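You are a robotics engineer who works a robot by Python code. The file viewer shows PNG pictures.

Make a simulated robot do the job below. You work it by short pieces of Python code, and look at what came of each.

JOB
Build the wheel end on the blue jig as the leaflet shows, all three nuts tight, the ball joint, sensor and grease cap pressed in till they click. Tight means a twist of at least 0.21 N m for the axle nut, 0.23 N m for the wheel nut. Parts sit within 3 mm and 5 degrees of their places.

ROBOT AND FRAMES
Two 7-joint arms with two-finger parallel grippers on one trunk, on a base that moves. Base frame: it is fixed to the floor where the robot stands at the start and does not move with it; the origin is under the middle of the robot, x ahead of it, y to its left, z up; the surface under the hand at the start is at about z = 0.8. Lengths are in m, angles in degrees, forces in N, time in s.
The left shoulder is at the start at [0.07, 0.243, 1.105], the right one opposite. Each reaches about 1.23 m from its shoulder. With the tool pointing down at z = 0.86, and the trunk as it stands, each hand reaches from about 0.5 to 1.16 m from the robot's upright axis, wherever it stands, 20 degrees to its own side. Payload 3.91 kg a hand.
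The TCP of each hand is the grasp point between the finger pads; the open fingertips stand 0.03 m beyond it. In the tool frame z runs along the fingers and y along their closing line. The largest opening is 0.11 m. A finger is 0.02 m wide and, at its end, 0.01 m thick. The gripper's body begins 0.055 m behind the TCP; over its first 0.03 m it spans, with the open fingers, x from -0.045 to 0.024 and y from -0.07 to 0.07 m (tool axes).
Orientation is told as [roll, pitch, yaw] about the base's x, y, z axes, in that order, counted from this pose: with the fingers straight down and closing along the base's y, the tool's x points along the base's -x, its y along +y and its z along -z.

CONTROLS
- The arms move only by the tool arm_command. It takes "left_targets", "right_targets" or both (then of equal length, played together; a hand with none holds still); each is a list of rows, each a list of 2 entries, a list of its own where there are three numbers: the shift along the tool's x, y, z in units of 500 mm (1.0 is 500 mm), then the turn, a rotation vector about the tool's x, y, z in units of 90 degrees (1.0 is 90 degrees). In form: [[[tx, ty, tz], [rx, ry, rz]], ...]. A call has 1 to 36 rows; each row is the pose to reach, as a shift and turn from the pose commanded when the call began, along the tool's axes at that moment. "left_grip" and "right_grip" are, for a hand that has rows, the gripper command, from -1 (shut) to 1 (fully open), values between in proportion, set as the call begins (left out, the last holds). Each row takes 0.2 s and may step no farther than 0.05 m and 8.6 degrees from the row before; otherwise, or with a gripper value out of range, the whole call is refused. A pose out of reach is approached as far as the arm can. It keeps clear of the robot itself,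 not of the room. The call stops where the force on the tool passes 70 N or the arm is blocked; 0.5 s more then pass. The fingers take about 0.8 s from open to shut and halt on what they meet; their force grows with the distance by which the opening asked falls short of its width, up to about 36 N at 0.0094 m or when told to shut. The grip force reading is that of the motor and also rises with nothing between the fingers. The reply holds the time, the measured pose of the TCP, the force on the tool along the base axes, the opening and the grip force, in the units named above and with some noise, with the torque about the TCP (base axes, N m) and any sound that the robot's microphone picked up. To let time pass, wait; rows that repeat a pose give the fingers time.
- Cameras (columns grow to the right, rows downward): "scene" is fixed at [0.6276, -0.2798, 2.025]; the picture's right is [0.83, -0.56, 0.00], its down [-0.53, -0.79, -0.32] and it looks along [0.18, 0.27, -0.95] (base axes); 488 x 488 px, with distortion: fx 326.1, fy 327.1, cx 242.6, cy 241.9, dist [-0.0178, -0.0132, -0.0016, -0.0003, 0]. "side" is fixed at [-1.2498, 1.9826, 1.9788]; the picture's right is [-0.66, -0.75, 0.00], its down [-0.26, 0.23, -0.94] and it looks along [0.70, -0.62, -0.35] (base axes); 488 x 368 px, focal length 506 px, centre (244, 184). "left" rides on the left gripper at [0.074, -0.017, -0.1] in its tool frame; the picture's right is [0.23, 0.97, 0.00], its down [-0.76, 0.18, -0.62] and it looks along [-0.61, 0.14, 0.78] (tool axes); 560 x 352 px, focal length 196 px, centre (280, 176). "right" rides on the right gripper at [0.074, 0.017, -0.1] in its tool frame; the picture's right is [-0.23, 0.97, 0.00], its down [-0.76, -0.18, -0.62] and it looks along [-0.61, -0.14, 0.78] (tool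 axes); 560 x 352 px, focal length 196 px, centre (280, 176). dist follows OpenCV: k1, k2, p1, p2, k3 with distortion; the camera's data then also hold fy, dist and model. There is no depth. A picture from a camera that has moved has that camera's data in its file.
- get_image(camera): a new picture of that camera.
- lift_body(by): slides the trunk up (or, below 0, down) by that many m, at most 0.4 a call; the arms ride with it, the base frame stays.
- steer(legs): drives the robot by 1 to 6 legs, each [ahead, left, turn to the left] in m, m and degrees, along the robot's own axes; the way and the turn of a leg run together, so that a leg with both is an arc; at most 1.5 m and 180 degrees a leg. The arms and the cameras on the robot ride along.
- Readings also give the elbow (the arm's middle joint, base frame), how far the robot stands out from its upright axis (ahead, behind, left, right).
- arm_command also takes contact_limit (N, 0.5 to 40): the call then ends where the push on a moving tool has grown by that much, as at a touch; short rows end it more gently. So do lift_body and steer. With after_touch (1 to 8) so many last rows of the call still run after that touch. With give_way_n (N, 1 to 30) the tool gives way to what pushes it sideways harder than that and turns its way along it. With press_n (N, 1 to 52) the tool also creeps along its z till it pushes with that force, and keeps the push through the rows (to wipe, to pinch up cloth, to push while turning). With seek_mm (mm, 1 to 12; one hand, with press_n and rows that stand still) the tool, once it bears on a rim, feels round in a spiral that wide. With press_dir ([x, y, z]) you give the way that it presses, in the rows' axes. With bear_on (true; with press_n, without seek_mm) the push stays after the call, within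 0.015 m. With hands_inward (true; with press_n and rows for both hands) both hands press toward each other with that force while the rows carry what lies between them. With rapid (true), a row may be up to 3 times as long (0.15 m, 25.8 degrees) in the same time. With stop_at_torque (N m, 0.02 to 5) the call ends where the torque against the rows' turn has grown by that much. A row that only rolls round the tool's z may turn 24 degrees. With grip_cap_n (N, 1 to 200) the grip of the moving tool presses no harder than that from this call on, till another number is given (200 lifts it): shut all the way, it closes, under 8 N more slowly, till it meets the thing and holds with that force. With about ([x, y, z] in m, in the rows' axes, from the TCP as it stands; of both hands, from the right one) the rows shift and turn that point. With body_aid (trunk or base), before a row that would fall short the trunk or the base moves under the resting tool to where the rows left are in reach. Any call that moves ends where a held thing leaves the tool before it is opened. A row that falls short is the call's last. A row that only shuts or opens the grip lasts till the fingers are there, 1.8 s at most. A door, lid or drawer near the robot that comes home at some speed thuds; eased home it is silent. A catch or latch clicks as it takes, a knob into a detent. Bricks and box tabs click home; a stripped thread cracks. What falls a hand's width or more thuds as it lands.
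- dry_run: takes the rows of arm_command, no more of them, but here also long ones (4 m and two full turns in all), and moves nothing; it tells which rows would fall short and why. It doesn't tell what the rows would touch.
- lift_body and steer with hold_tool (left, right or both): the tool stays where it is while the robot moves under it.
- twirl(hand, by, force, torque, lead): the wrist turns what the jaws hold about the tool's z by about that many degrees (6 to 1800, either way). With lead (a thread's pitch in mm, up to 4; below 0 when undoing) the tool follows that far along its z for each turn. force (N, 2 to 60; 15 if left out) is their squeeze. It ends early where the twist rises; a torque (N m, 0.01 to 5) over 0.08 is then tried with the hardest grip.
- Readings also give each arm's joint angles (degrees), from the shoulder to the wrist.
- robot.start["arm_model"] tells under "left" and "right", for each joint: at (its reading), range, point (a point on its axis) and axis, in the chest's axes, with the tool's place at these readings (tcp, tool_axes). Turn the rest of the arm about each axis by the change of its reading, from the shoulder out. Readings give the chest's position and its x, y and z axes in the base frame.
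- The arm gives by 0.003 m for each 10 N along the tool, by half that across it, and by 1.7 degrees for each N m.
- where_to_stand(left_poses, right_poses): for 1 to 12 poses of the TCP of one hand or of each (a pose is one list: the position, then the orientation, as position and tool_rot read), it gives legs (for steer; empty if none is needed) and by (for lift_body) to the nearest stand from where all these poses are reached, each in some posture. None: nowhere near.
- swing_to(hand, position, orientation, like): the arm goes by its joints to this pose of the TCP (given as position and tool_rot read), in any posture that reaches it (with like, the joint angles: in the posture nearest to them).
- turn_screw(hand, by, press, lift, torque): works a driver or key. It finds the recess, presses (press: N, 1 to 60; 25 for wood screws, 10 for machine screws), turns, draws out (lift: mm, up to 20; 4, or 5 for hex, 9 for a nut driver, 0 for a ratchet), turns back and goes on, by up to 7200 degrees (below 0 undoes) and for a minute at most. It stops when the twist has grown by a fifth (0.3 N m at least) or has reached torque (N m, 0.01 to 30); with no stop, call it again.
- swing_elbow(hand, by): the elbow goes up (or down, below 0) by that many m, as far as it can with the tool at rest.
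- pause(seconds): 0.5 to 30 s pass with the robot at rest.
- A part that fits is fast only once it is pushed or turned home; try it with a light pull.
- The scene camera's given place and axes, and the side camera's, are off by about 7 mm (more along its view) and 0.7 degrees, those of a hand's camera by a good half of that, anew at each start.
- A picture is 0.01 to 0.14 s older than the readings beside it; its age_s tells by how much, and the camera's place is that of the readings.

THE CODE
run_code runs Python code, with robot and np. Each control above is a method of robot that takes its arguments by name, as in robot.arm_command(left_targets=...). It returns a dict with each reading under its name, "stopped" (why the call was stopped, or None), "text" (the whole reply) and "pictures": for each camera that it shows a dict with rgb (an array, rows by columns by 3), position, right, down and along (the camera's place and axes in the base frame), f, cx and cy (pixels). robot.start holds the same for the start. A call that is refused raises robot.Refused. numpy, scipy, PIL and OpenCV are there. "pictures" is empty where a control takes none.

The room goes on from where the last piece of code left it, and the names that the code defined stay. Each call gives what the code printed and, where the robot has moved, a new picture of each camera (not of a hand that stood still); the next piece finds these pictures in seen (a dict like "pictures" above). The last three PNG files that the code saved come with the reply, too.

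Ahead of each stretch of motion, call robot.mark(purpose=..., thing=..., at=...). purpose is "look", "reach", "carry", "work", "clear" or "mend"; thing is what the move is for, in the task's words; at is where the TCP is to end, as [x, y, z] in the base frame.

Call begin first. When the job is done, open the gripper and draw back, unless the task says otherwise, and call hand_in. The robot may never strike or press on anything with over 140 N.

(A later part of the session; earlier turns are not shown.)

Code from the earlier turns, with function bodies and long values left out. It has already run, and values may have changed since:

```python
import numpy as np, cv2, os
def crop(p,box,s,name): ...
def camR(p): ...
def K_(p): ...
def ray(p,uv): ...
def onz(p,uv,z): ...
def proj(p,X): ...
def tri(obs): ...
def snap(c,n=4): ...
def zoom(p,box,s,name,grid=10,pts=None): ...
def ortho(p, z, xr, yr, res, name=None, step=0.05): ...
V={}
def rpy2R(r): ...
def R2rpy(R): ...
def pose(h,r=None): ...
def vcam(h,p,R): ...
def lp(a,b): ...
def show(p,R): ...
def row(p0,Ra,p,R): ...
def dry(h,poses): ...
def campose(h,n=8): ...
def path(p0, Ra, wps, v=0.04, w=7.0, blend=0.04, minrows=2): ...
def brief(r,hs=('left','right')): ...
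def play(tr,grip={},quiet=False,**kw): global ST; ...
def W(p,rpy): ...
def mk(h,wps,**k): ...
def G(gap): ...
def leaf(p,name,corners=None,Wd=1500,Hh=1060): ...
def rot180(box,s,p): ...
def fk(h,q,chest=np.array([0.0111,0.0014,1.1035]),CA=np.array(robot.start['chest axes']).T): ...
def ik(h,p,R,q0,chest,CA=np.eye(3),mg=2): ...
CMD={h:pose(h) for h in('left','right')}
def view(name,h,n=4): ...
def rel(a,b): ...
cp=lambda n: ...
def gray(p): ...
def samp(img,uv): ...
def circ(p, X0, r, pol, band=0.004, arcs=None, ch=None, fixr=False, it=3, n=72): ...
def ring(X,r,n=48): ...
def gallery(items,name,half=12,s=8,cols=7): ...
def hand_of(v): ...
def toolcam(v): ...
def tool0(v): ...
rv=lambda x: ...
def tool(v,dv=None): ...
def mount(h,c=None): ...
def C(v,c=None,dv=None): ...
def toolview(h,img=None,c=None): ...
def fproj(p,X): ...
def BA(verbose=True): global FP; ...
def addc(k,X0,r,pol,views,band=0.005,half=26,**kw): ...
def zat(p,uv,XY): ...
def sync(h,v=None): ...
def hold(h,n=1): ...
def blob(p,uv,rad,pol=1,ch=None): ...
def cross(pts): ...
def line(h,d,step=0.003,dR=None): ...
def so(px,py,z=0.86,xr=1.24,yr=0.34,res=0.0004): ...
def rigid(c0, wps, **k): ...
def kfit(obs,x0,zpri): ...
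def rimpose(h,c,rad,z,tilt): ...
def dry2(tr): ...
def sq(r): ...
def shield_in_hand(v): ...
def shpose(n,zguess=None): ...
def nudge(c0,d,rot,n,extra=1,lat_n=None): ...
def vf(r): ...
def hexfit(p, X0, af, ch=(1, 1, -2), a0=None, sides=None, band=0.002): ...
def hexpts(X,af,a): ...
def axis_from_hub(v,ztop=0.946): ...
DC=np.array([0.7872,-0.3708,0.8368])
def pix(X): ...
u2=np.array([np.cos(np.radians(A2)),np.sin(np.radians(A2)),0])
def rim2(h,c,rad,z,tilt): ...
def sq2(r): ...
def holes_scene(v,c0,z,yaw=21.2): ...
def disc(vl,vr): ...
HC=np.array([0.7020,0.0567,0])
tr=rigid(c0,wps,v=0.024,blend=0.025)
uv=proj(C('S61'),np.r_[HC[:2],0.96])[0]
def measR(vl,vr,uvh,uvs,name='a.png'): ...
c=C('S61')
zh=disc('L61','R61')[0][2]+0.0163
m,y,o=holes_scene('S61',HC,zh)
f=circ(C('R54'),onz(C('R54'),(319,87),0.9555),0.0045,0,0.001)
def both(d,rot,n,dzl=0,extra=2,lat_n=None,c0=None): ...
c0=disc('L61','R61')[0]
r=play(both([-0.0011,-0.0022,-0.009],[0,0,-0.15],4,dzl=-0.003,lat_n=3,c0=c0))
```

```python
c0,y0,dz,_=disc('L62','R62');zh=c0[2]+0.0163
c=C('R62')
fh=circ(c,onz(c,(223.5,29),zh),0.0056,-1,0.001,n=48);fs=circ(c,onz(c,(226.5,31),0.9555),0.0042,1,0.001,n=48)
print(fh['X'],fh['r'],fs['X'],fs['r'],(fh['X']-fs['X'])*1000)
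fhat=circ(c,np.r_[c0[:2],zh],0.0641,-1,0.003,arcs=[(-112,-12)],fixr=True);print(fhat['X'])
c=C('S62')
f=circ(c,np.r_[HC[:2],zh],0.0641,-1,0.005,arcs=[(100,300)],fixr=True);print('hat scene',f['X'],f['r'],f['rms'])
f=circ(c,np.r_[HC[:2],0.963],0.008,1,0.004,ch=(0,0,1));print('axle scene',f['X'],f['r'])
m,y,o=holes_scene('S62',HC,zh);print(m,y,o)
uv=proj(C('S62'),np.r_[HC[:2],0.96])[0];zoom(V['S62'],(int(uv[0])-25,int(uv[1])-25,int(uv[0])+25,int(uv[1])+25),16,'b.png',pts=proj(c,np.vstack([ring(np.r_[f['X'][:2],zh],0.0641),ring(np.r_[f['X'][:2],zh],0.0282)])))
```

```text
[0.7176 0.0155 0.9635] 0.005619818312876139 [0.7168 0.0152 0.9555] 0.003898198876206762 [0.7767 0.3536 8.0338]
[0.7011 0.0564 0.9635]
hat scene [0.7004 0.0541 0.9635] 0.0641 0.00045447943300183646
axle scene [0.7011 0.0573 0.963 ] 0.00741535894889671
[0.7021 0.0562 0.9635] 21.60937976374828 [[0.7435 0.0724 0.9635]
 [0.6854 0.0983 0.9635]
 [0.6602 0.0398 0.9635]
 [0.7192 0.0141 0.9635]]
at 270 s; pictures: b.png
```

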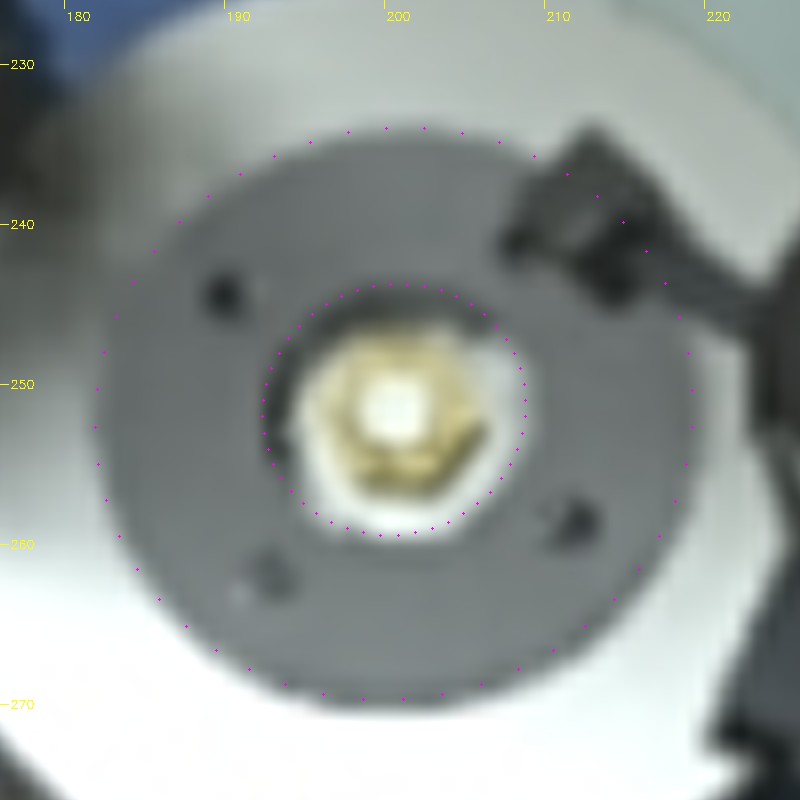

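```python
r=play(both([-0.0007,-0.0001,-0.008],[0,0,0],5,dzl=0.0005,lat_n=1,c0=c0));print(sq2(r))
view('L63','left');view('R63','right');view('S63','scene',8)
print(disc('L63','R63'))
zoom(V['R63'],(195,0,255,60),10,'a.png')
```

```text
t=271.4 stopped=None
 left p=[0.6391, 0.1539, 0.9609] rpy=[0.2, -6.9, -57.6] F=[-19.9, 30.4, -11.1] T=[0.87, 0.42, -0.21] gap=0.0605 gf=4.8
   q=[85.5, 43.7, -78.8, 131.8, 90.7, -91.4, 11.9] elbow=[0.4092, 0.6189, 1.0845]
 right p=[0.7629, -0.0378, 0.9622] rpy=[-0.4, 6.9, -56.6] F=[20.0, -31.4, -11.8] T=[-0.93, -0.42, 0.09] gap=0.0605 gf=3.2
   q=[78.6, 49.0, -70.5, 124.8, -86.6, 97.1, -30.0] elbow=[0.754, -0.5477, 1.0421]
 left joints allow a turn about the tool's z of: [180.0, -160.0] | right joints allow a turn about the tool's z of: [200.0, -140.0]
   meas-cmd left [-4.5 10.2 -6.4] [ 1.88  0.96 -0.12]
   meas-cmd right [ 6.5 -4.8 -3.6] [-1.97 -0.83 -0.49]
left Fu=37.1 Fw=1.8 Fz=-11.4 Tz=-0.21 Tu=-0.10 Tw=-0.96
right Fu=-37.4 Fw=-1.3 Fz=-11.3 Tz=0.09 Tu=0.14 Tw=1.01
L63 mount [ 72.6 -19.  -99.5] [-0.15 -0.08  0.07]
R63 mount [ 71.8  18.2 -99.8] [ 0.06  0.33 -0.06]
(array([0.7009, 0.0558, 0.9388]), np.float64(0.6718701877006623), np.float64(0.00027981252385556044), np.float64(0.2042538682145258))
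at 271 s; pictures: scene, right, left, side, a.png
```

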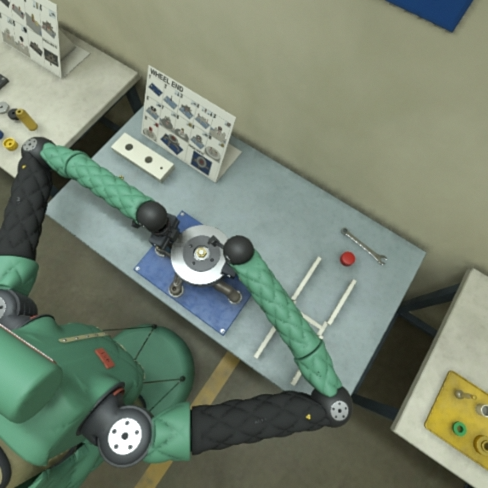

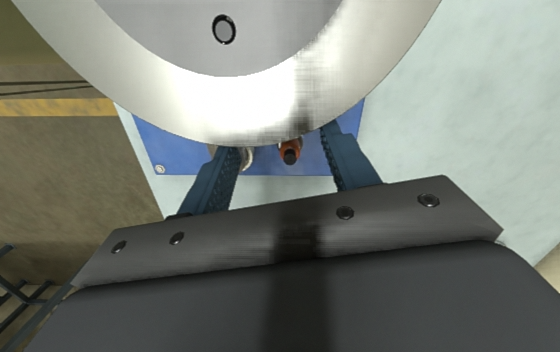

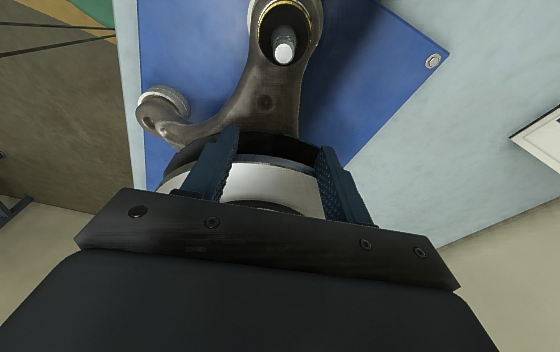

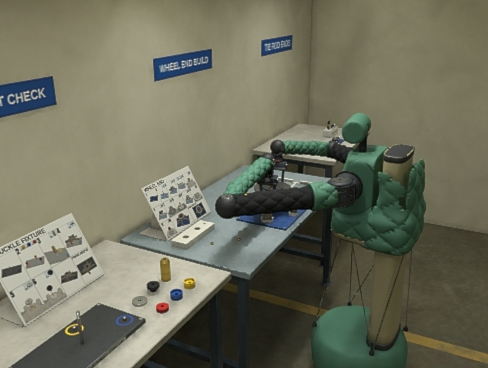

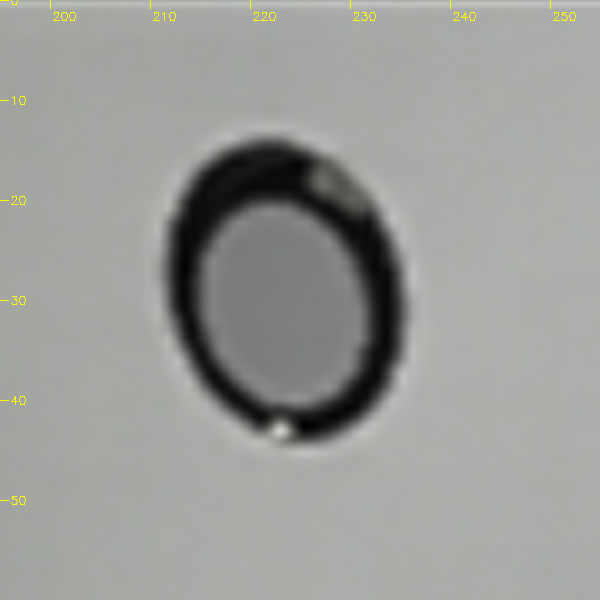

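```python
c0=disc('L63','R63')[0]
r=play(both([0.0002,0.0,-0.0185],[0,0,0],9,dzl=0,lat_n=2,c0=c0));print(sq2(r))
view('L64','left');view('R64','right');view('S64','scene',8)
print(disc('L64','R64'))
zoom(V['R64'],(195,0,255,60),10,'a.png')
```

```text
t=273.7 stopped=None
 left p=[0.6393, 0.1525, 0.9448] rpy=[0.8, -7.1, -57.7] F=[-20.3, 30.7, -4.0] T=[0.95, 0.11, -0.23] gap=0.061 gf=4.4
   q=[85.0, 43.9, -80.4, 131.9, 88.7, -90.1, 11.7] elbow=[0.4056, 0.621, 1.0787]
 right p=[0.7642, -0.0399, 0.9478] rpy=[0.2, 7.1, -56.4] F=[22.3, -31.5, -4.6] T=[-0.77, -0.59, 0.04] gap=0.0607 gf=3.7
   q=[77.4, 49.2, -71.1, 125.0, -88.5, 96.0, -30.5] elbow=[0.7501, -0.5503, 1.0373]
 left joints allow a turn about the tool's z of: [180.0, -160.0] | right joints allow a turn about the tool's z of: [200.0, -140.0]
   meas-cmd left [-4.5  8.8 -4. ] [ 2.03  0.35 -0.14]
   meas-cmd right [ 7.6 -6.9  0.5] [-1.47 -1.22 -0.38]
left Fu=38.0 Fw=0.4 Fz=-3.9 Tz=-0.23 Tu=-0.41 Tw=-0.86
right Fu=-38.4 Fw=-2.3 Fz=-5.0 Tz=0.04 Tu=-0.09 Tw=0.97
L64 mount [  74.1  -16.  -100. ] [ 0.06 -0.01  0.07]
R64 mount [ 73.8  18.9 -99. ] [-0.03  0.27  0.07]
(array([0.702 , 0.0554, 0.9235]), np.float64(0.5717790250031953), np.float64(-0.0010582660198685812), np.float64(0.20508697640890888))
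at 274 s; pictures: scene, right, left, side, a.png
```

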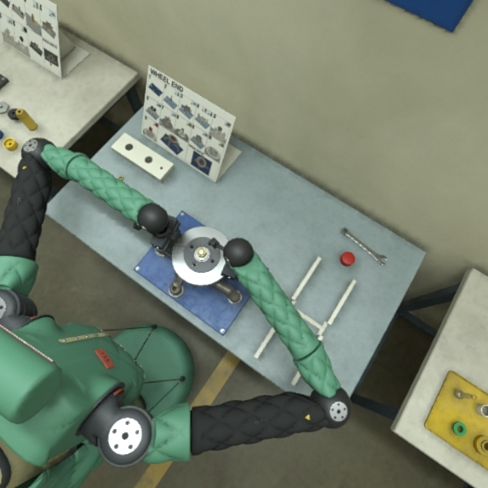

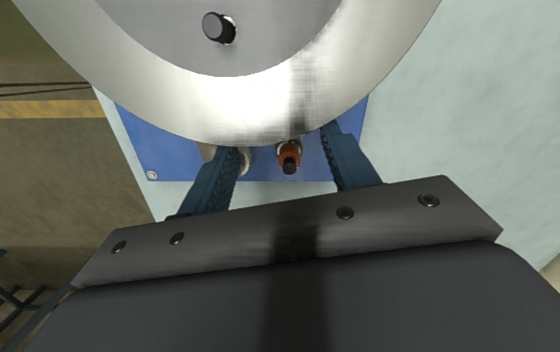

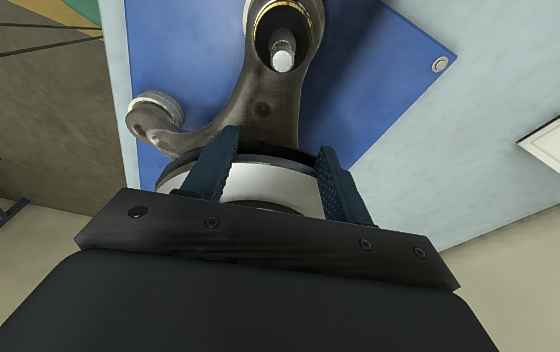

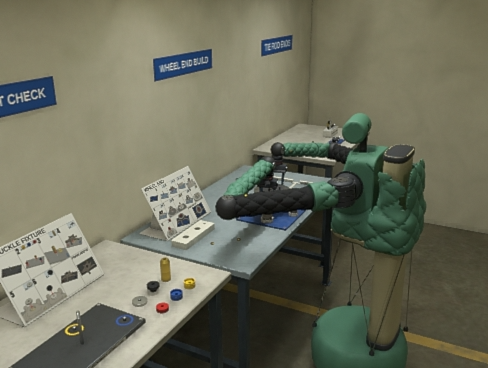

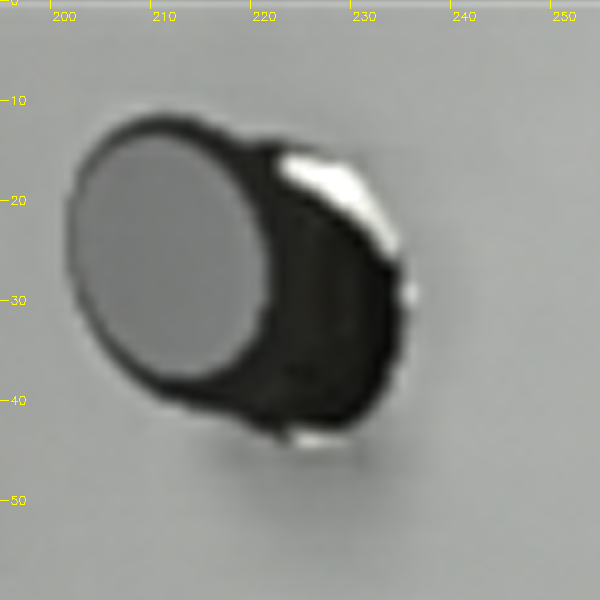

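```python
for nm,X in(('n1',(0.55,0.445,0.808)),('n2',(0.60,0.575,0.808)),('cap',(1.167,-0.233,0.83))):
    it=[]
    for v in V:
        try:
            c=C(v);uv=proj(c,np.array(X))[0];d=(np.array(X)-c['position'])@c['along']
            H,Wd=V[v]['rgb'].shape[:2]
            if d>0 and 5<uv[0]<Wd-5 and 5<uv[1]<(H-5 if v[0] in 'SD' else 240) and (d<0.42 or v in('S59','S60','S0','S64','D47')):
                it.append((v,V[v],uv))
        except Exception as e: pass
    print(nm,[(a[0],a[2].round(0).tolist()) for a in it])
    gallery(it[:21],nm+'.png',half=16 if nm!='cap' else 28,s=7 if nm!='cap' else 4,cols=7)
```

```text
n1 [('S0', [124.0, 207.0]), ('L29', [391.0, 47.0]), ('L30', [431.0, 61.0]), ('L31', [432.0, 61.0]), ('L44', [106.0, 176.0]), ('L45', [86.0, 199.0]), ('L46', [82.0, 200.0]), ('D47', [236.0, 235.0]), ('R57', [41.0, 162.0]), ('S59', [124.0, 207.0]), ('S60', [124.0, 207.0]), ('S64', [124.0, 207.0])]
n2 [('S0', [121.0, 178.0]), ('L0', [386.0, 12.0]), ('L44', [164.0, 126.0]), ('L45', [149.0, 145.0]), ('L46', [145.0, 145.0]), ('D47', [211.0, 240.0]), ('S59', [121.0, 178.0]), ('S60', [121.0, 178.0]), ('S64', [121.0, 178.0])]
cap [('S0', [347.0, 257.0]), ('R3', [375.0, 81.0]), ('R18', [362.0, 123.0]), ('D47', [253.0, 173.0]), ('S59', [347.0, 257.0]), ('S60', [347.0, 257.0]), ('S64', [347.0, 257.0])]
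at 274 s; pictures: n1.png, n2.png, cap.png
```

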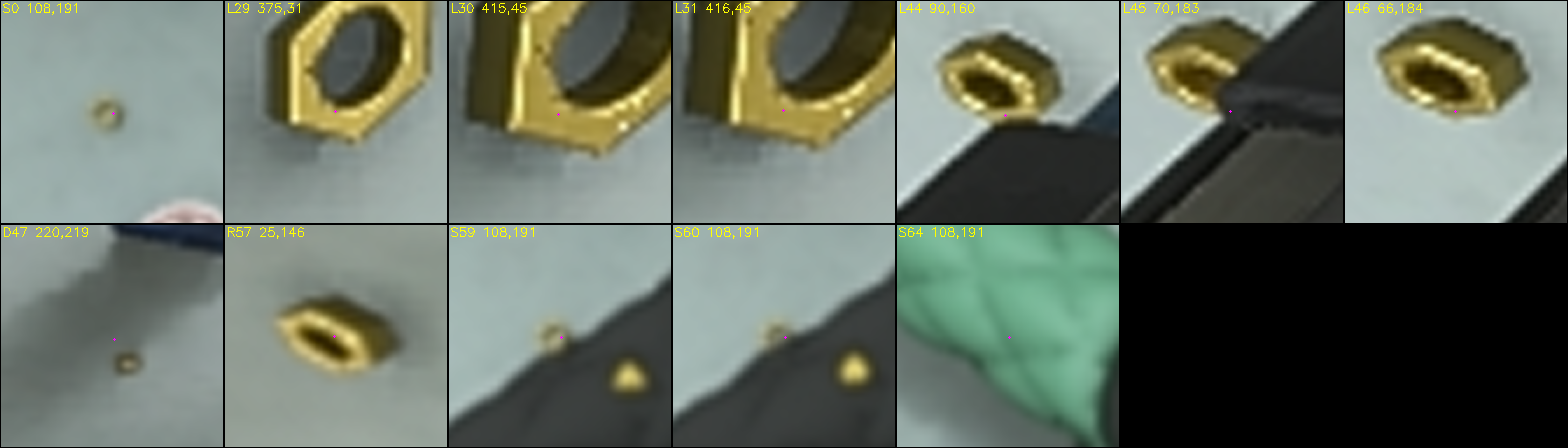

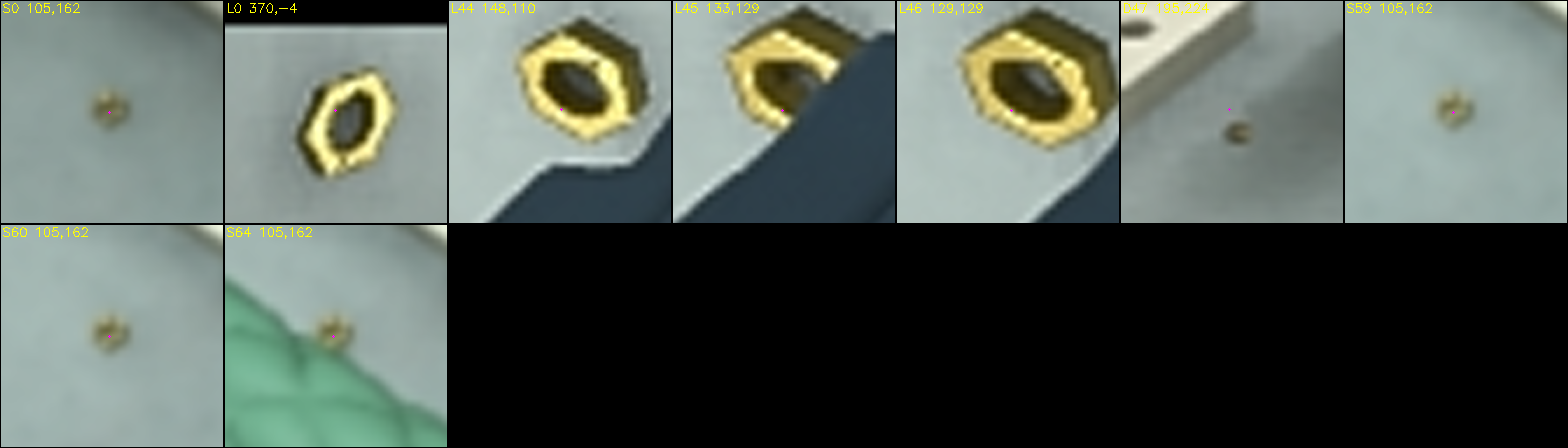

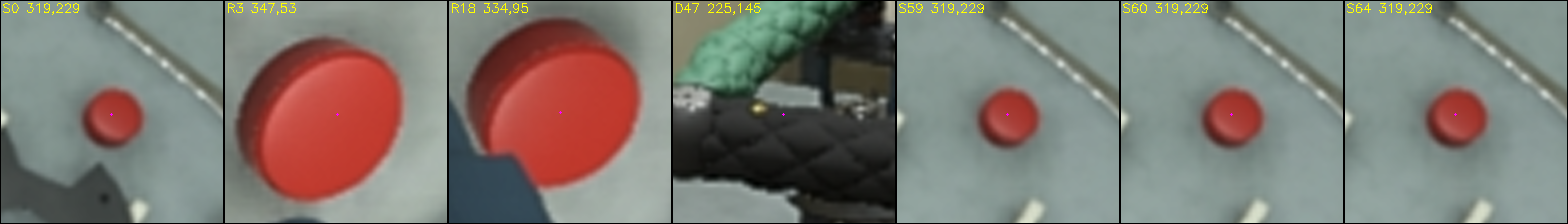

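```python
obs={'n1':[('L29',(393.5,38)),('L31',(440.5,51)),('L44',(103,173)),('L46',(79,195.5)),('R57',(39.5,163))],
     'n2':[('L0',(388,13.5)),('L44',(166,122.7)),('L46',(148,141.7)),('S0',(121,177.7))]}
for k,o in obs.items():
    for z in(0.806,0.808,0.810):
        print(k,z)
        for v,uv in o:
            c=C(v);X=onz(c,uv,z)
            if v[0]=='S': print('   ',v,X.round(4));continue
            h=hexfit(c,X,0.017,ch=(2,1,-1.5));print('   ',v,X.round(4),h['X'].round(4),round(h['af'],4),round(h['a'],1),round(h['score']))
for z in(0.820,0.825,0.830):
    for v in('R3','R18','S0'):
        c=C(v);f=circ(c,np.array([1.169,-0.234,z]),0.0255,1,0.005,ch=(1,-0.3,-0.3));print('cap',z,v,f['X'].round(4),round(f['r'],4),round(f['rms'],5))
```

```text
n1 0.806
    L29 [0.5449 0.4493 0.806 ] [0.546  0.4494 0.806 ] 0.0164 16.7 180
    L31 [0.5479 0.4513 0.806 ] [0.5465 0.4507 0.806 ] 0.0165 14.7 172
    L44 [0.5451 0.4475 0.806 ] [0.5458 0.4491 0.806 ] 0.016 13.7 71
    L46 [0.5455 0.4488 0.806 ] [0.5464 0.4498 0.806 ] 0.0156 15.7 68
    R57 [0.5461 0.4511 0.806 ] [0.5464 0.4509 0.806 ] 0.0163 19.9 50
n1 0.808
    L29 [0.5443 0.4485 0.808 ] [0.5454 0.4486 0.808 ] 0.0162 16.7 181
    L31 [0.547  0.4503 0.808 ] [0.5456 0.4496 0.808 ] 0.0162 14.8 173
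    L44 [0.5462 0.45   0.808 ] [0.5468 0.4516 0.808 ] 0.0158 13.6 71
    L46 [0.5467 0.452  0.808 ] [0.5476 0.453  0.808 ] 0.0154 16.1 68
    R57 [0.5477 0.4483 0.808 ] [0.5481 0.4481 0.808 ] 0.0162 20.0 51
n1 0.81
    L29 [0.5437 0.4478 0.81  ] [0.5448 0.4479 0.81  ] 0.0161 16.7 182
    L31 [0.5461 0.4492 0.81  ] [0.5447 0.4485 0.81  ] 0.016 14.9 174
    L44 [0.5472 0.4526 0.81  ] [0.5478 0.4542 0.81  ] 0.0157 13.6 72
    L46 [0.548  0.4551 0.81  ] [0.5488 0.4561 0.81  ] 0.0152 16.2 69
    R57 [0.5494 0.4454 0.81  ] [0.5497 0.4452 0.81  ] 0.016 20.1 51
n2 0.806
    L0 [0.601  0.5805 0.806 ] [0.6011 0.5806 0.806 ] 0.0162 31.6 126
    L44 [0.6004 0.5786 0.806 ] [0.6007 0.5791 0.806 ] 0.0161 29.3 133
    L46 [0.6008 0.5785 0.806 ] [0.6011 0.5789 0.806 ] 0.016 29.6 137
    S0 [0.6018 0.5767 0.806 ]
n2 0.808
    L0 [0.6012 0.5797 0.808 ] [0.6014 0.5797 0.808 ] 0.0161 31.6 126
    L44 [0.6009 0.58   0.808 ] [0.6012 0.5804 0.808 ] 0.016 29.3 134
    L46 [0.6014 0.5802 0.808 ] [0.6017 0.5806 0.808 ] 0.0158 29.7 138
    S0 [0.6019 0.5753 0.808 ]
n2 0.81
    L0 [0.6015 0.5789 0.81  ] [0.6016 0.5789 0.81  ] 0.016 31.5 127
    L44 [0.6015 0.5814 0.81  ] [0.6017 0.5818 0.81  ] 0.0158 29.4 135
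    L46 [0.6021 0.582  0.81  ] [0.6023 0.5824 0.81  ] 0.0157 29.6 140
    S0 [0.6019 0.5739 0.81  ]
cap 0.82 R3 [ 1.1763 -0.2341  0.82  ] 0.0261 0.00041
cap 0.82 R18 [ 1.1743 -0.2362  0.82  ] 0.0261 0.0009
cap 0.82 S0 [ 1.1727 -0.2365  0.82  ] 0.0239 0.00052
cap 0.825 R3 [ 1.1741 -0.2353  0.825 ] 0.0256 0.00035
cap 0.825 R18 [ 1.1723 -0.2351  0.825 ] 0.0259 0.00122
cap 0.825 S0 [ 1.1705 -0.2367  0.825 ] 0.0238 0.00051
cap 0.83 R3 [ 1.1718 -0.2365  0.83  ] 0.0252 0.00032
cap 0.83 R18 [ 1.171  -0.2363  0.83  ] 0.025 0.00023
cap 0.83 S0 [ 1.1682 -0.237   0.83  ] 0.0237 0.00047
at 274 s; pictures: none, as the robot has not moved
```

```python
def toolplane(v,uv,ax,val):
    c=C(v);p,R=tool(v);d=R.T@ray(c,uv)[0];o=R.T@(c['position']-p)
    return o+d*(val-o[ax])/d[ax]
zoom(V['L58'],(190,115,260,205),11,'a.png');zoom(V['L58'],(305,135,375,225),11,'b.png')
zoom(V['R57'],(290,105,370,200),10,'c.png')
```

```text
at 274 s; pictures: a.png, b.png, c.png
```

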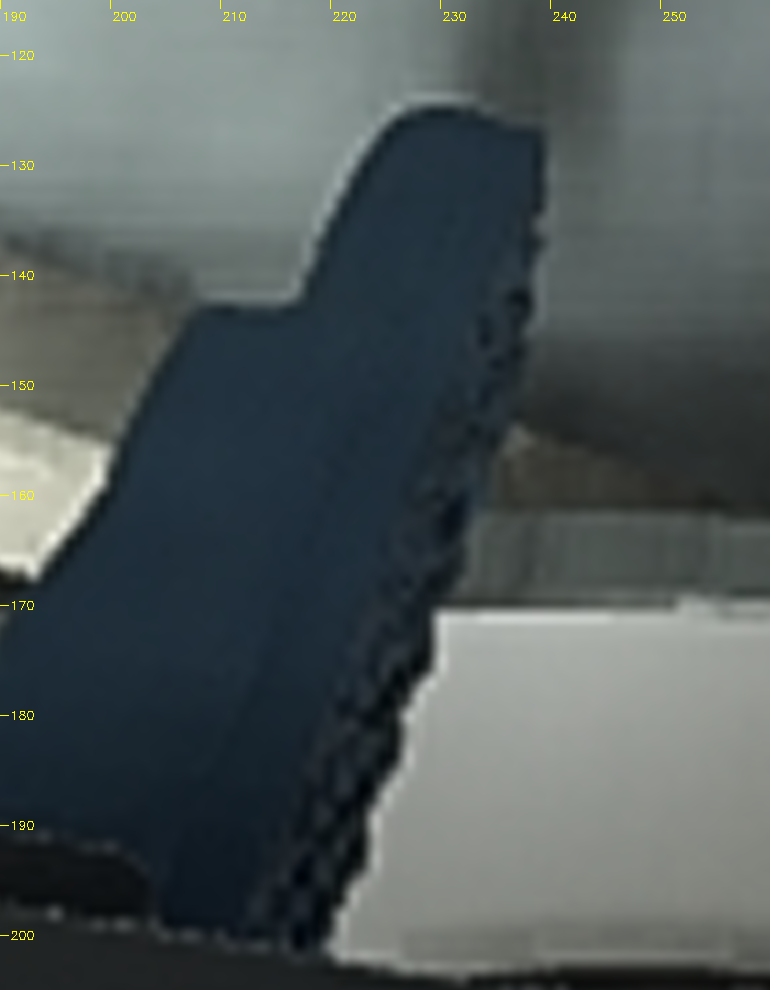

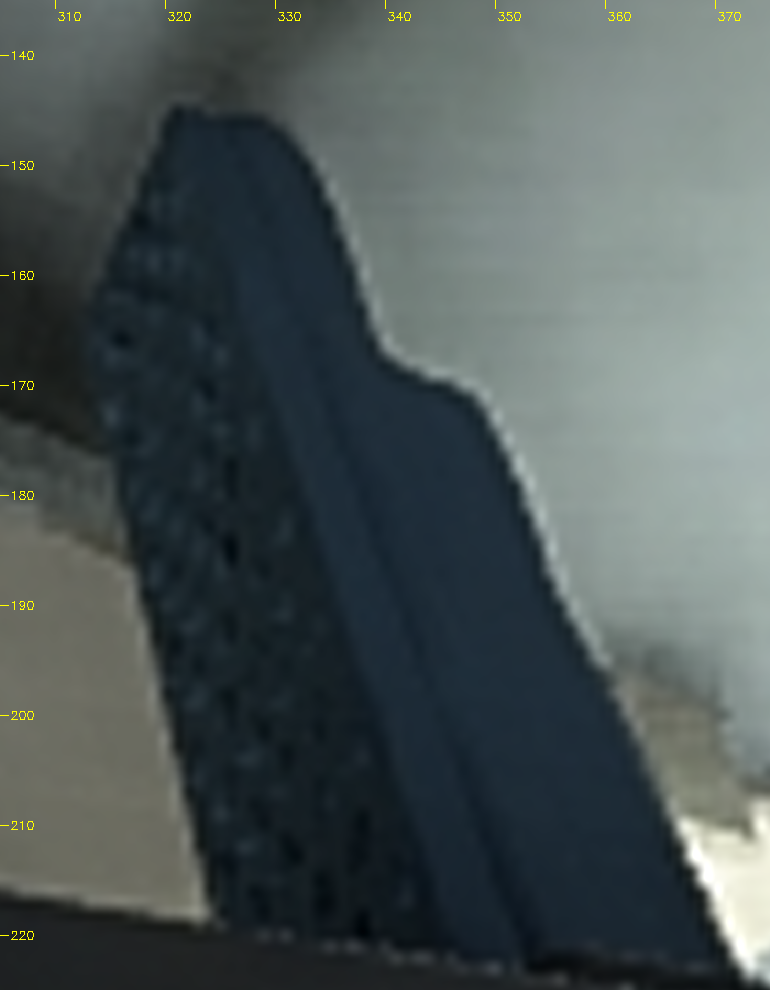

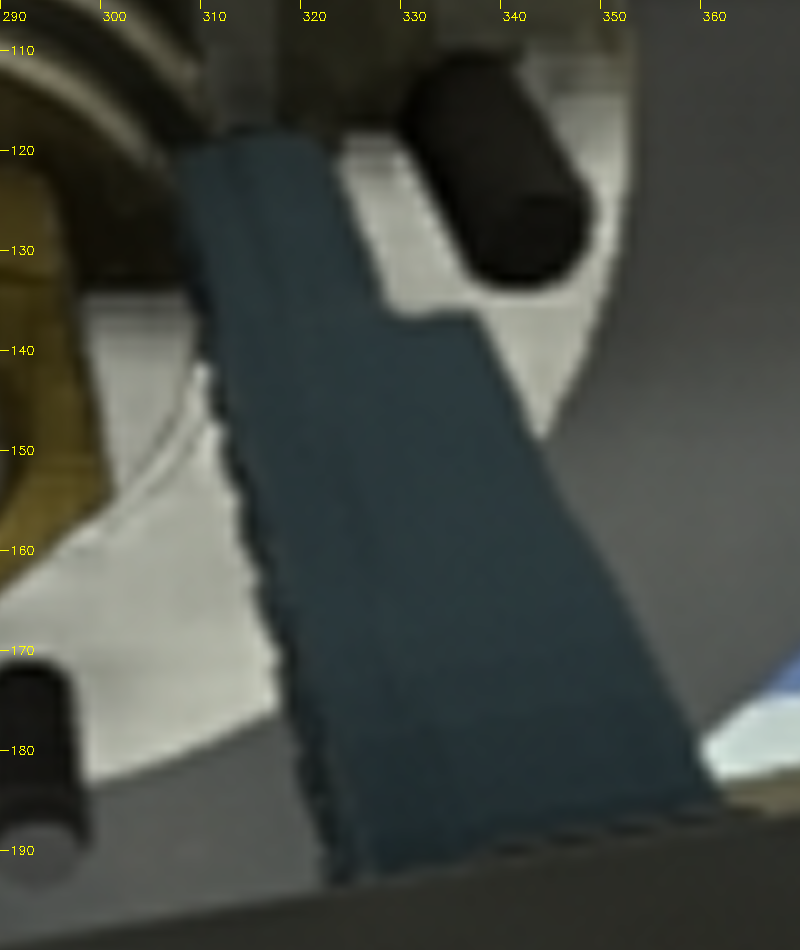

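```python
for v,g,uvs in(('L58',0.0597,[(239.5,127),(230,124.5),(224,128),(217.5,142.5),(208.5,143),(200,159),(191,171)]),('L58',0.0597,[(321,144.5),(329,145.5),(333.5,150),(339.5,167.5),(348,171),(356,189),(371,220)]),('R57',0.0456,[(307.5,120),(316,118),(322,119),(329,136.3),(337.5,136),(346,154),(362,184)])):
    print(v,[((lambda q:(round(abs(q[1])*1000-g*500,1),round(q[2]*1000,1)))(toolplane(v,uv,0,0.0095))) for uv in uvs])
def clr(gap,th,thick,rad,hw=0.0098):
    # th: angle of closing line from tangential
    a=np.radians(th);y=np.array([np.sin(a),np.cos(a)]);x=np.array([np.cos(a),-np.sin(a)]);q=np.array([0.0449,0])
    best=9
    for s in(1,-1):
        cy=np.clip(s*q@y,gap/2,gap/2+thick);cx=np.clip(q@x,-hw,hw)
        best=min(best,np.linalg.norm(q-(s*cy*y+cx*x))-rad)
    return best*1000
for gap in(0.0155,0.020,0.0235,0.032):
    print(gap,'step2',[round(clr(gap,t,0.0095,0.0235),1) for t in range(0,91,10)])
    print(gap,'nut  ',[round(clr(gap,t,0.0155,0.017),1) for t in range(0,91,10)])
```

```text
L58 [(np.float64(1.1), np.float64(30.2)), (np.float64(8.0), np.float64(30.9)), (np.float64(10.6), np.float64(23.7)), (np.float64(9.9), np.float64(3.6)), (np.float64(14.5), np.float64(1.1)), (np.float64(14.1), np.float64(-15.9)), (np.float64(14.9), np.float64(-26.5))]
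L58 [(np.float64(0.9), np.float64(30.5)), (np.float64(7.7), np.float64(31.7)), (np.float64(10.1), np.float64(25.9)), (np.float64(9.1), np.float64(3.2)), (np.float64(14.5), np.float64(1.0)), (np.float64(14.4), np.float64(-16.5)), (np.float64(15.0), np.float64(-39.0))]
R57 [(np.float64(0.9), np.float64(31.9)), (np.float64(6.8), np.float64(32.0)), (np.float64(10.3), np.float64(28.3)), (np.float64(10.1), np.float64(3.4)), (np.float64(14.6), np.float64(1.8)), (np.float64(14.4), np.float64(-17.1)), (np.float64(14.8), np.float64(-39.6))]
0.0155 step2 [np.float64(12.4), np.float64(10.9), np.float64(8.9), np.float64(6.0), np.float64(3.7), np.float64(2.1), np.float64(1.6), np.float64(2.1), np.float64(3.5), np.float64(4.2)]
0.0155 nut   [np.float64(18.9), np.float64(17.4), np.float64(15.4), np.float64(12.1), np.float64(8.2), np.float64(5.1), np.float64(3.1), np.float64(2.7), np.float64(4.0), np.float64(4.7)]
0.02 step2 [np.float64(13.0), np.float64(11.0), np.float64(8.9), np.float64(5.7), np.float64(2.8), np.float64(0.7), np.float64(-0.4), np.float64(-0.1), np.float64(1.2), np.float64(1.9)]
0.02 nut   [np.float64(19.5), np.float64(17.5), np.float64(15.4), np.float64(12.1), np.float64(7.8), np.float64(4.0), np.float64(1.4), np.float64(0.6), np.float64(1.7), np.float64(2.4)]
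0.0235 step2 [np.float64(13.5), np.float64(11.1), np.float64(8.9), np.float64(5.6), np.float64(2.2), np.float64(-0.3), np.float64(-1.8), np.float64(-1.8), np.float64(-0.5), np.float64(0.2)]
0.0235 nut   [np.float64(20.0), np.float64(17.6), np.float64(15.4), np.float64(12.1), np.float64(7.6), np.float64(3.4), np.float64(0.2), np.float64(-1.1), np.float64(-0.0), np.float64(0.7)]
0.032 step2 [np.float64(15.1), np.float64(11.9), np.float64(8.9), np.float64(5.6), np.float64(1.3), np.float64(-2.5), np.float64(-5.1), np.float64(-5.9), np.float64(-4.8), np.float64(-4.1)]
0.032 nut   [np.float64(21.6), np.float64(18.4), np.float64(15.4), np.float64(12.1), np.float64(7.6), np.float64(2.3), np.float64(-2.4), np.float64(-5.0), np.float64(-4.3), np.float64(-3.6)]
at 274 s; pictures: none, as the robot has not moved
```

```python
N1=np.array([0.5462,0.4497,0.8077]);N2=np.array([0.6013,0.580,0.8077]);CAP=np.array([1.1713,-0.2364,0.83])
print('rail ends',onz(C('S64'),(320,258),0.82),onz(C('S64'),(354,281),0.82))
robot.mark(purpose='clear',thing='brake disc',at=list((pose('right')[0]-u2*0.01+[0,0,0.06]).round(4)))
tr={}
for h,s in(('left',1),('right',-1)):
    p,R=CMD[h]
    tr[h]=[(p+s*u2*a+[0,0,z],R) for a,z in((0.004,-0.001),(0.009,-0.001),(0.014,-0.001),(0.019,0),(0.021,0.008),(0.021,0.035),(0.021,0.06))]
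r=play(tr);print(sq2(r))
sync('left');sync('right')
view('L65','left');view('R65','right');view('S65','scene',8)
sync('left','L65');sync('right','R65')
tL=mk('left',[W((0.575,0.36,0.99),(0,0,15)),W((*N1[:2],0.91),(0,0,45)),W((*N1[:2],0.862),(0,0,45))],v=0.04,blend=0.04)
tR=mk('right',[W((1.12,-0.215,0.99),(0,0,-28)),W((*CAP[:2],0.92),(0,0,-24))],v=0.035,blend=0.05)
print(len(tL),len(tR));n=max(len(tL),len(tR));print(dry2({'left':tL+[tL[-1]]*(n-len(tL)),'right':tR+[tR[-1]]*(n-len(tR))}))
```

```text
rail ends [ 1.0829 -0.1762  0.82  ] [ 1.1346 -0.3204  0.82  ]
t=276.2 stopped=None
 left p=[0.6322, 0.1639, 1.0055] rpy=[0.1, -9.1, -57.3] F=[0.1, -0.3, 0.0] T=[0.0, 0.02, 0.0] gap=0.0598 gf=0.2
   q=[88.2, 45.4, -75.7, 131.9, 95.5, -91.7, 11.1] elbow=[0.3937, 0.6319, 1.1039]
 right p=[0.7705, -0.0484, 1.0074] rpy=[0.0, 9.1, -56.2] F=[-0.2, 0.5, 0.0] T=[0.02, -0.01, 0.02] gap=0.0601 gf=0.1
   q=[81.5, 50.1, -68.3, 123.6, -81.8, 97.8, -31.7] elbow=[0.7534, -0.5569, 1.0644]
 left joints allow a turn about the tool's z of: [180.0, -160.0] | right joints allow a turn about the tool's z of: [200.0, -140.0]
   meas-cmd left [-0.4  2.4 -3.3] [-0.03 -0.14  0.17]
   meas-cmd right [2.8 2.4 0.1] [ 0.08  0.06 -0.15]
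left Fu=-0.3 Fw=0.1 Fz=0.0 Tz=0.00 Tu=0.02 Tw=-0.01
right Fu=0.5 Fw=-0.1 Fz=0.0 Tz=0.02 Tu=-0.02 Tw=-0.01
L65 mount [  70.5  -17.1 -101. ] [-0.02  0.03 -0.04]
R65 mount [  73.4   16.9 -100. ] [-0.01  0.09 -0.05]
17 15
every row is in reach
at 276 s; pictures: scene, right, left, side
```

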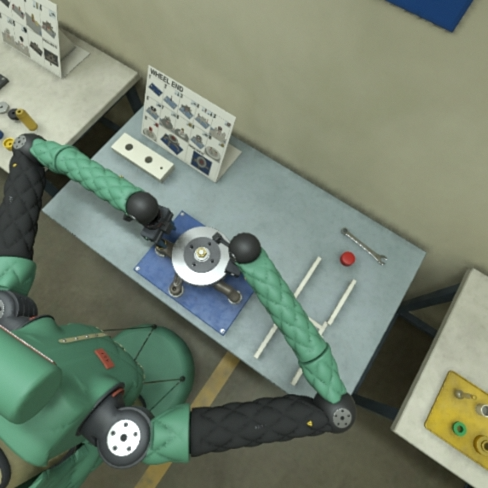

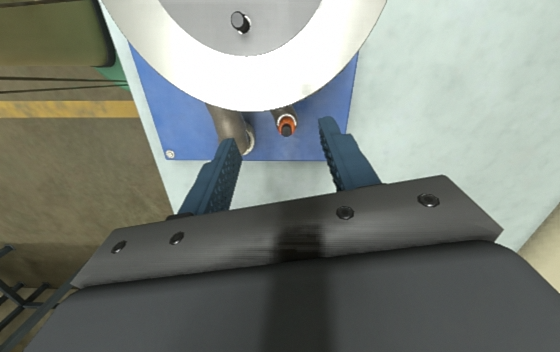

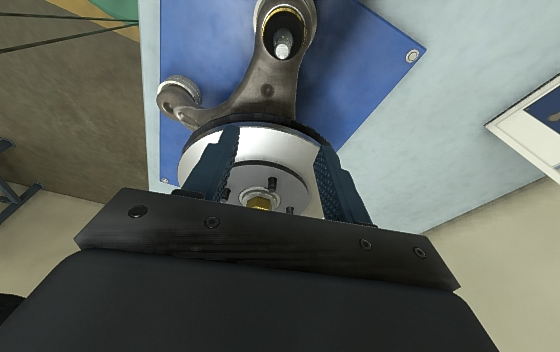

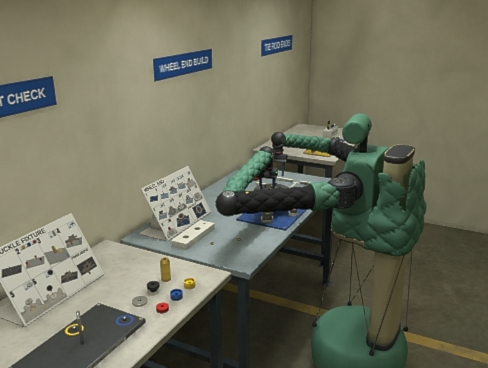

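```python
robot.mark(purpose='reach',thing='wheel nut',at=[0.5462,0.4497,0.832])
r=play({'left':tL,'right':tR},grip={'left':G(0.036),'right':G(0.072)})
view('L66','left');view('R66','right');view('S66','scene',8)
c=C('L66');print(tool('L66')[0])
h=hexfit(c,N1,0.016,ch=(2,1,-1.5));print(h)
f=circ(c,N1,0.005,-1,0.0015,ch=(2,1,-1.5));print(f['X'],f['r'])
uv=proj(c,N1)[0];zoom(V['L66'],(int(uv[0])-40,int(uv[1])-30,int(uv[0])+40,int(uv[1])+30),10,'a.png',pts=proj(c,f['E']))
f=circ(C('R66'),CAP,0.0252,1,0.004,ch=(1,-0.3,-0.3));print('cap',f['X'],f['r'],f['rms'])
uv=proj(C('R66'),CAP)[0];zoom(V['R66'],(int(uv[0])-60,int(uv[1])-55,int(uv[0])+60,int(uv[1])+45),7,'b.png',pts=proj(C('R66'),f['E']))
```

```text
t=280.8 stopped=None
 left p=[0.5466, 0.4518, 0.8627] rpy=[0.1, 0.0, 44.7] F=[0.7, -0.3, 0.0] T=[-0.01, -0.02, 0.03] gap=0.0354 gf=0.0
   q=[77.3, 76.9, -82.6, 130.0, 84.1, -87.9, 79.4] elbow=[0.1078, 0.7015, 1.0783]
 right p=[1.1702, -0.2378, 0.9209] rpy=[-0.1, 0.0, -23.9] F=[-0.1, -0.2, 0.7] T=[0.01, 0.01, 0.02] gap=0.0719 gf=0.0
   q=[81.0, 47.7, -73.2, 71.5, -99.1, 97.2, -115.4] elbow=[0.7598, -0.5368, 1.058]
 left joints allow a turn about the tool's z of: [250.0, -90.0] | right joints allow a turn about the tool's z of: [290.0, -50.0]
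   meas-cmd left [0.4 2.1 0.7] [ 0.07  0.07 -0.3 ]
   meas-cmd right [-1.1 -1.4  0.9] [-0.09  0.04  0.1 ]
L66 mount [  74.1  -18.4 -100.4] [-0.07 -0.05 -0.  ]
R66 mount [  74.9   16.7 -100.1] [-0.08  0.17 -0.09]
[0.5467 0.4513 0.8629]
{'X': array([0.5456, 0.45  , 0.8077]), 'af': np.float64(0.016280249259857195), 'a': np.float64(14.82595970244024), 'score': np.float64(109.45183563232422)}
[0.5457 0.4501 0.8077] 0.005336069109538925
cap [ 1.1703 -0.2348  0.83  ] 0.025663413570338158 0.0006284419868356327
at 281 s; pictures: scene, right, left, side, a.png, b.png
```

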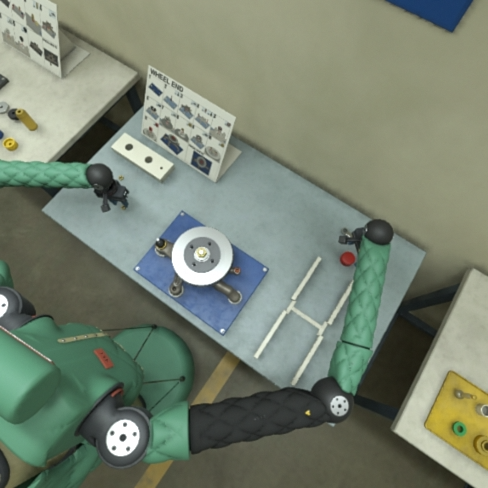

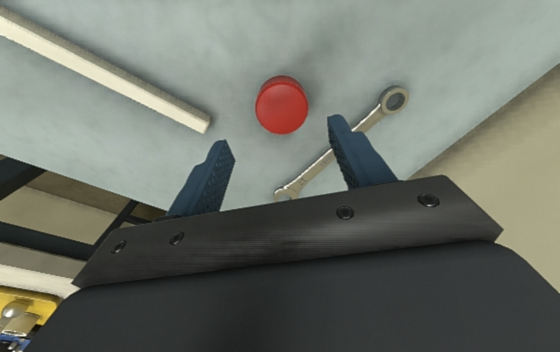

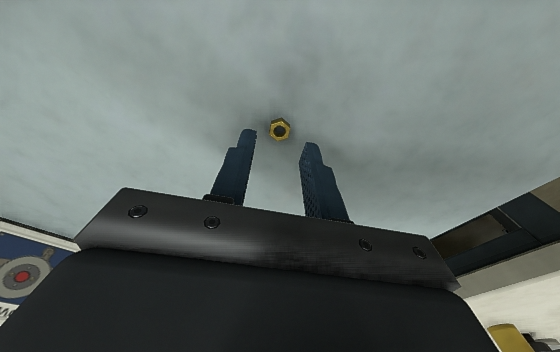

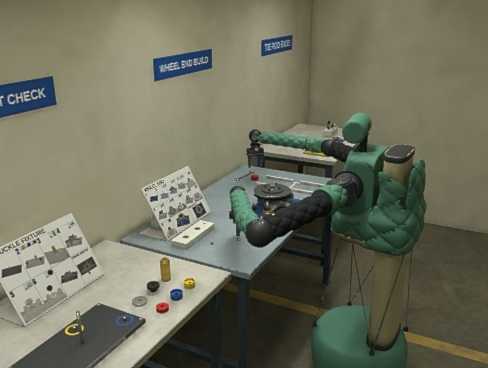

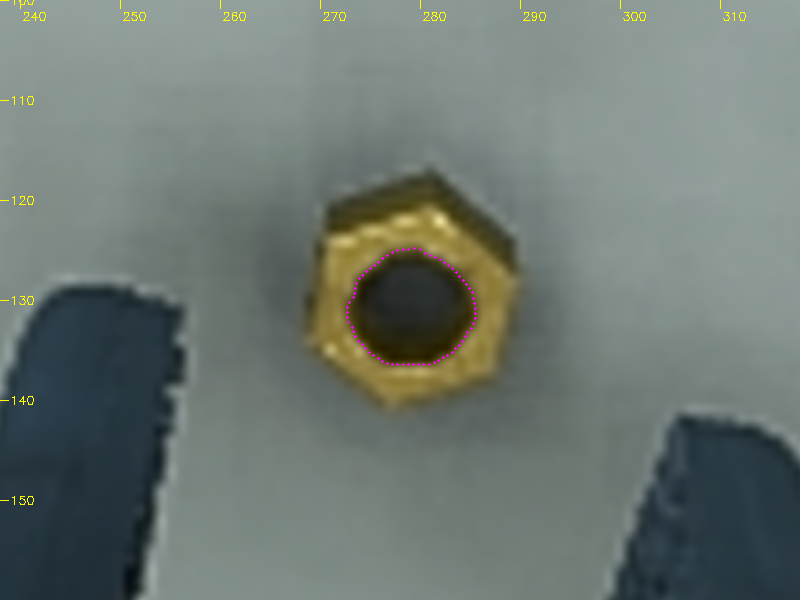

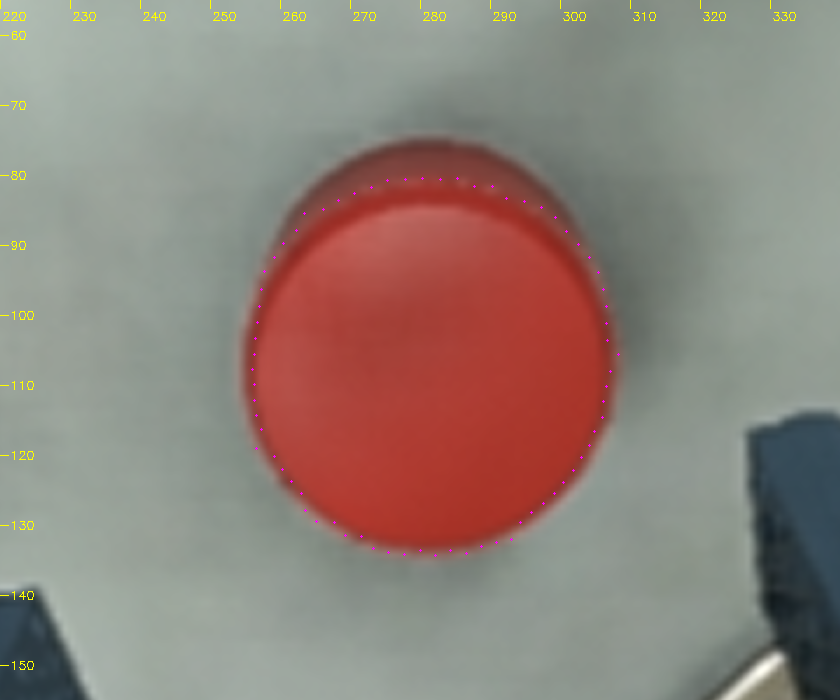

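```python
N1=np.array([0.5457,0.4501,0.8077])
sync('left','L66')
t=mk('left',[W((*N1[:2],0.8325),(0,0,44.8))],v=0.012)
r=play({'left':t+[t[-1]]})
view('L67','left');c=C('L67');p,R=tool('L67');print(p)
f=circ(c,N1,0.0053,-1,0.0015,ch=(2,1,-1.5));print(f['X'],f['r'],'in tool',(R.T@(f['X']-p)*1000).round(1))
```

```text
t=281.9 stopped=None
 left p=[0.5455, 0.4509, 0.8314] rpy=[0.1, 0.0, 44.7] F=[0.3, 0.5, -0.4] T=[0.01, -0.03, -0.01] gap=0.0354 gf=0.1
   q=[77.7, 76.7, -86.6, 129.8, 81.8, -85.1, 79.8] elbow=[0.1081, 0.7001, 1.0757]
 left joints allow a turn about the tool's z of: [250.0, -90.0]
   meas-cmd left [-0.2  0.8 -1.1] [ 0.07  0.07 -0.1 ]
L67 mount [  75.6  -19.  -101.8] [-0.11 -0.1  -0.04]
[0.5453 0.4497 0.8324]
[0.5458 0.4497 0.8077] 0.0051361611428649345 in tool [-0.4 -0.4 24.6]
at 282 s; pictures: scene, left, side
```

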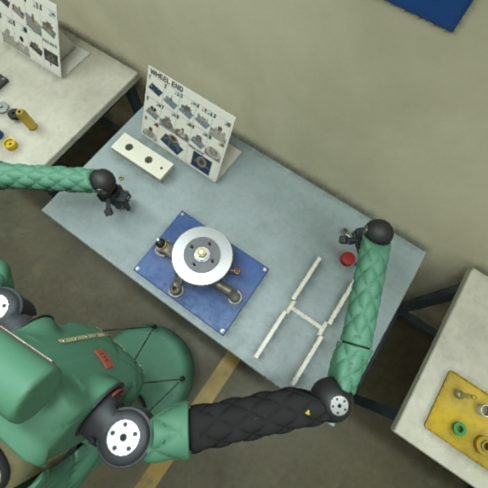

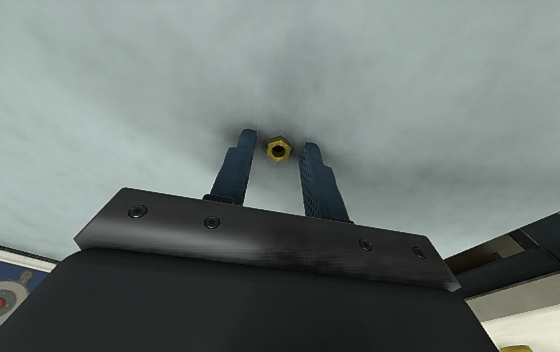

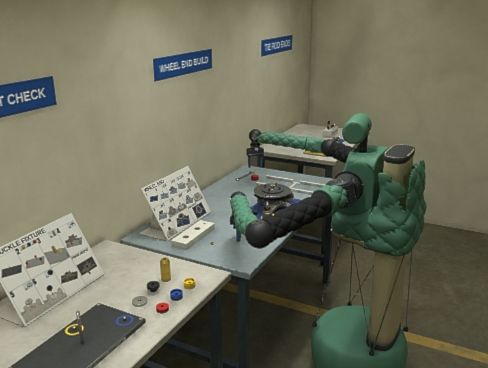

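```python
r=play({'left':hold('left',2)},grip={'left':-1})
view('L68','left');c=C('L68');p,R=tool('L68')
f=circ(c,N1,0.0053,-1,0.0015,ch=(2,1,-1.5));NW=R.T@(f['X']-p);print(f['X'],f['r'],'in tool',(NW*1000).round(1))
if r['left_finger_gap']>0.012:
    SL=np.array([0.6850,0.0990,0.9555])
    robot.mark(purpose='carry',thing='wheel nut',at=[0.685,0.099,0.978])
    sync('left','L68')
    t=mk('left',[W((*N1[:2],0.90),(0,0,45)),W((0.60,0.31,1.02),(0,0,62)),W((*SL[:2],1.025),(0,0,81)),W((*SL[:2],0.998),(0,0,81))],v=0.04,blend=0.04)
    print(dry2({'left':t}))
    r=play({'left':t})
    view('L69','left');zoom(V['L69'],(200,20,360,180),6,'a.png')
```

```text
t=282.9 stopped=None
 left p=[0.5458, 0.4507, 0.8309] rpy=[0.1, 0.0, 44.7] F=[-0.4, -0.1, 0.0] T=[0.0, 0.01, 0.0] gap=0.016 gf=36.1
   q=[77.6, 76.6, -86.6, 129.7, 81.9, -85.1, 79.7] elbow=[0.1081, 0.7001, 1.0757]
 left joints allow a turn about the tool's z of: [250.0, -90.0]
   meas-cmd left [ 0.1  0.6 -1.6] [ 0.07  0.07 -0.1 ]
L68 mount [  75.5  -19.1 -101.9] [-0.11 -0.03 -0.04]
[0.5463 0.45   0.8077] 0.005160964940032967 in tool [-0.8 -0.1 24.2]
every row is in reach
t=286.8 stopped=None
 left p=[0.6845, 0.0995, 0.9971] rpy=[0.0, -0.1, 81.0] F=[0.3, 0.6, 0.0] T=[0.01, 0.02, 0.03] gap=0.016 gf=36.3
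   q=[93.2, 33.2, -82.8, 123.4, 96.4, -95.9, 153.3] elbow=[0.4883, 0.5607, 1.1385]
 left joints allow a turn about the tool's z of: [320.0, -20.0]
   meas-cmd left [-0.5  0.5 -0.9] [ 0.1  -0.02 -0.  ]
L69 mount [  74.1  -17.7 -101.4] [ 0.15 -0.05  0.03]
at 287 s; pictures: scene, left, side, a.png
```

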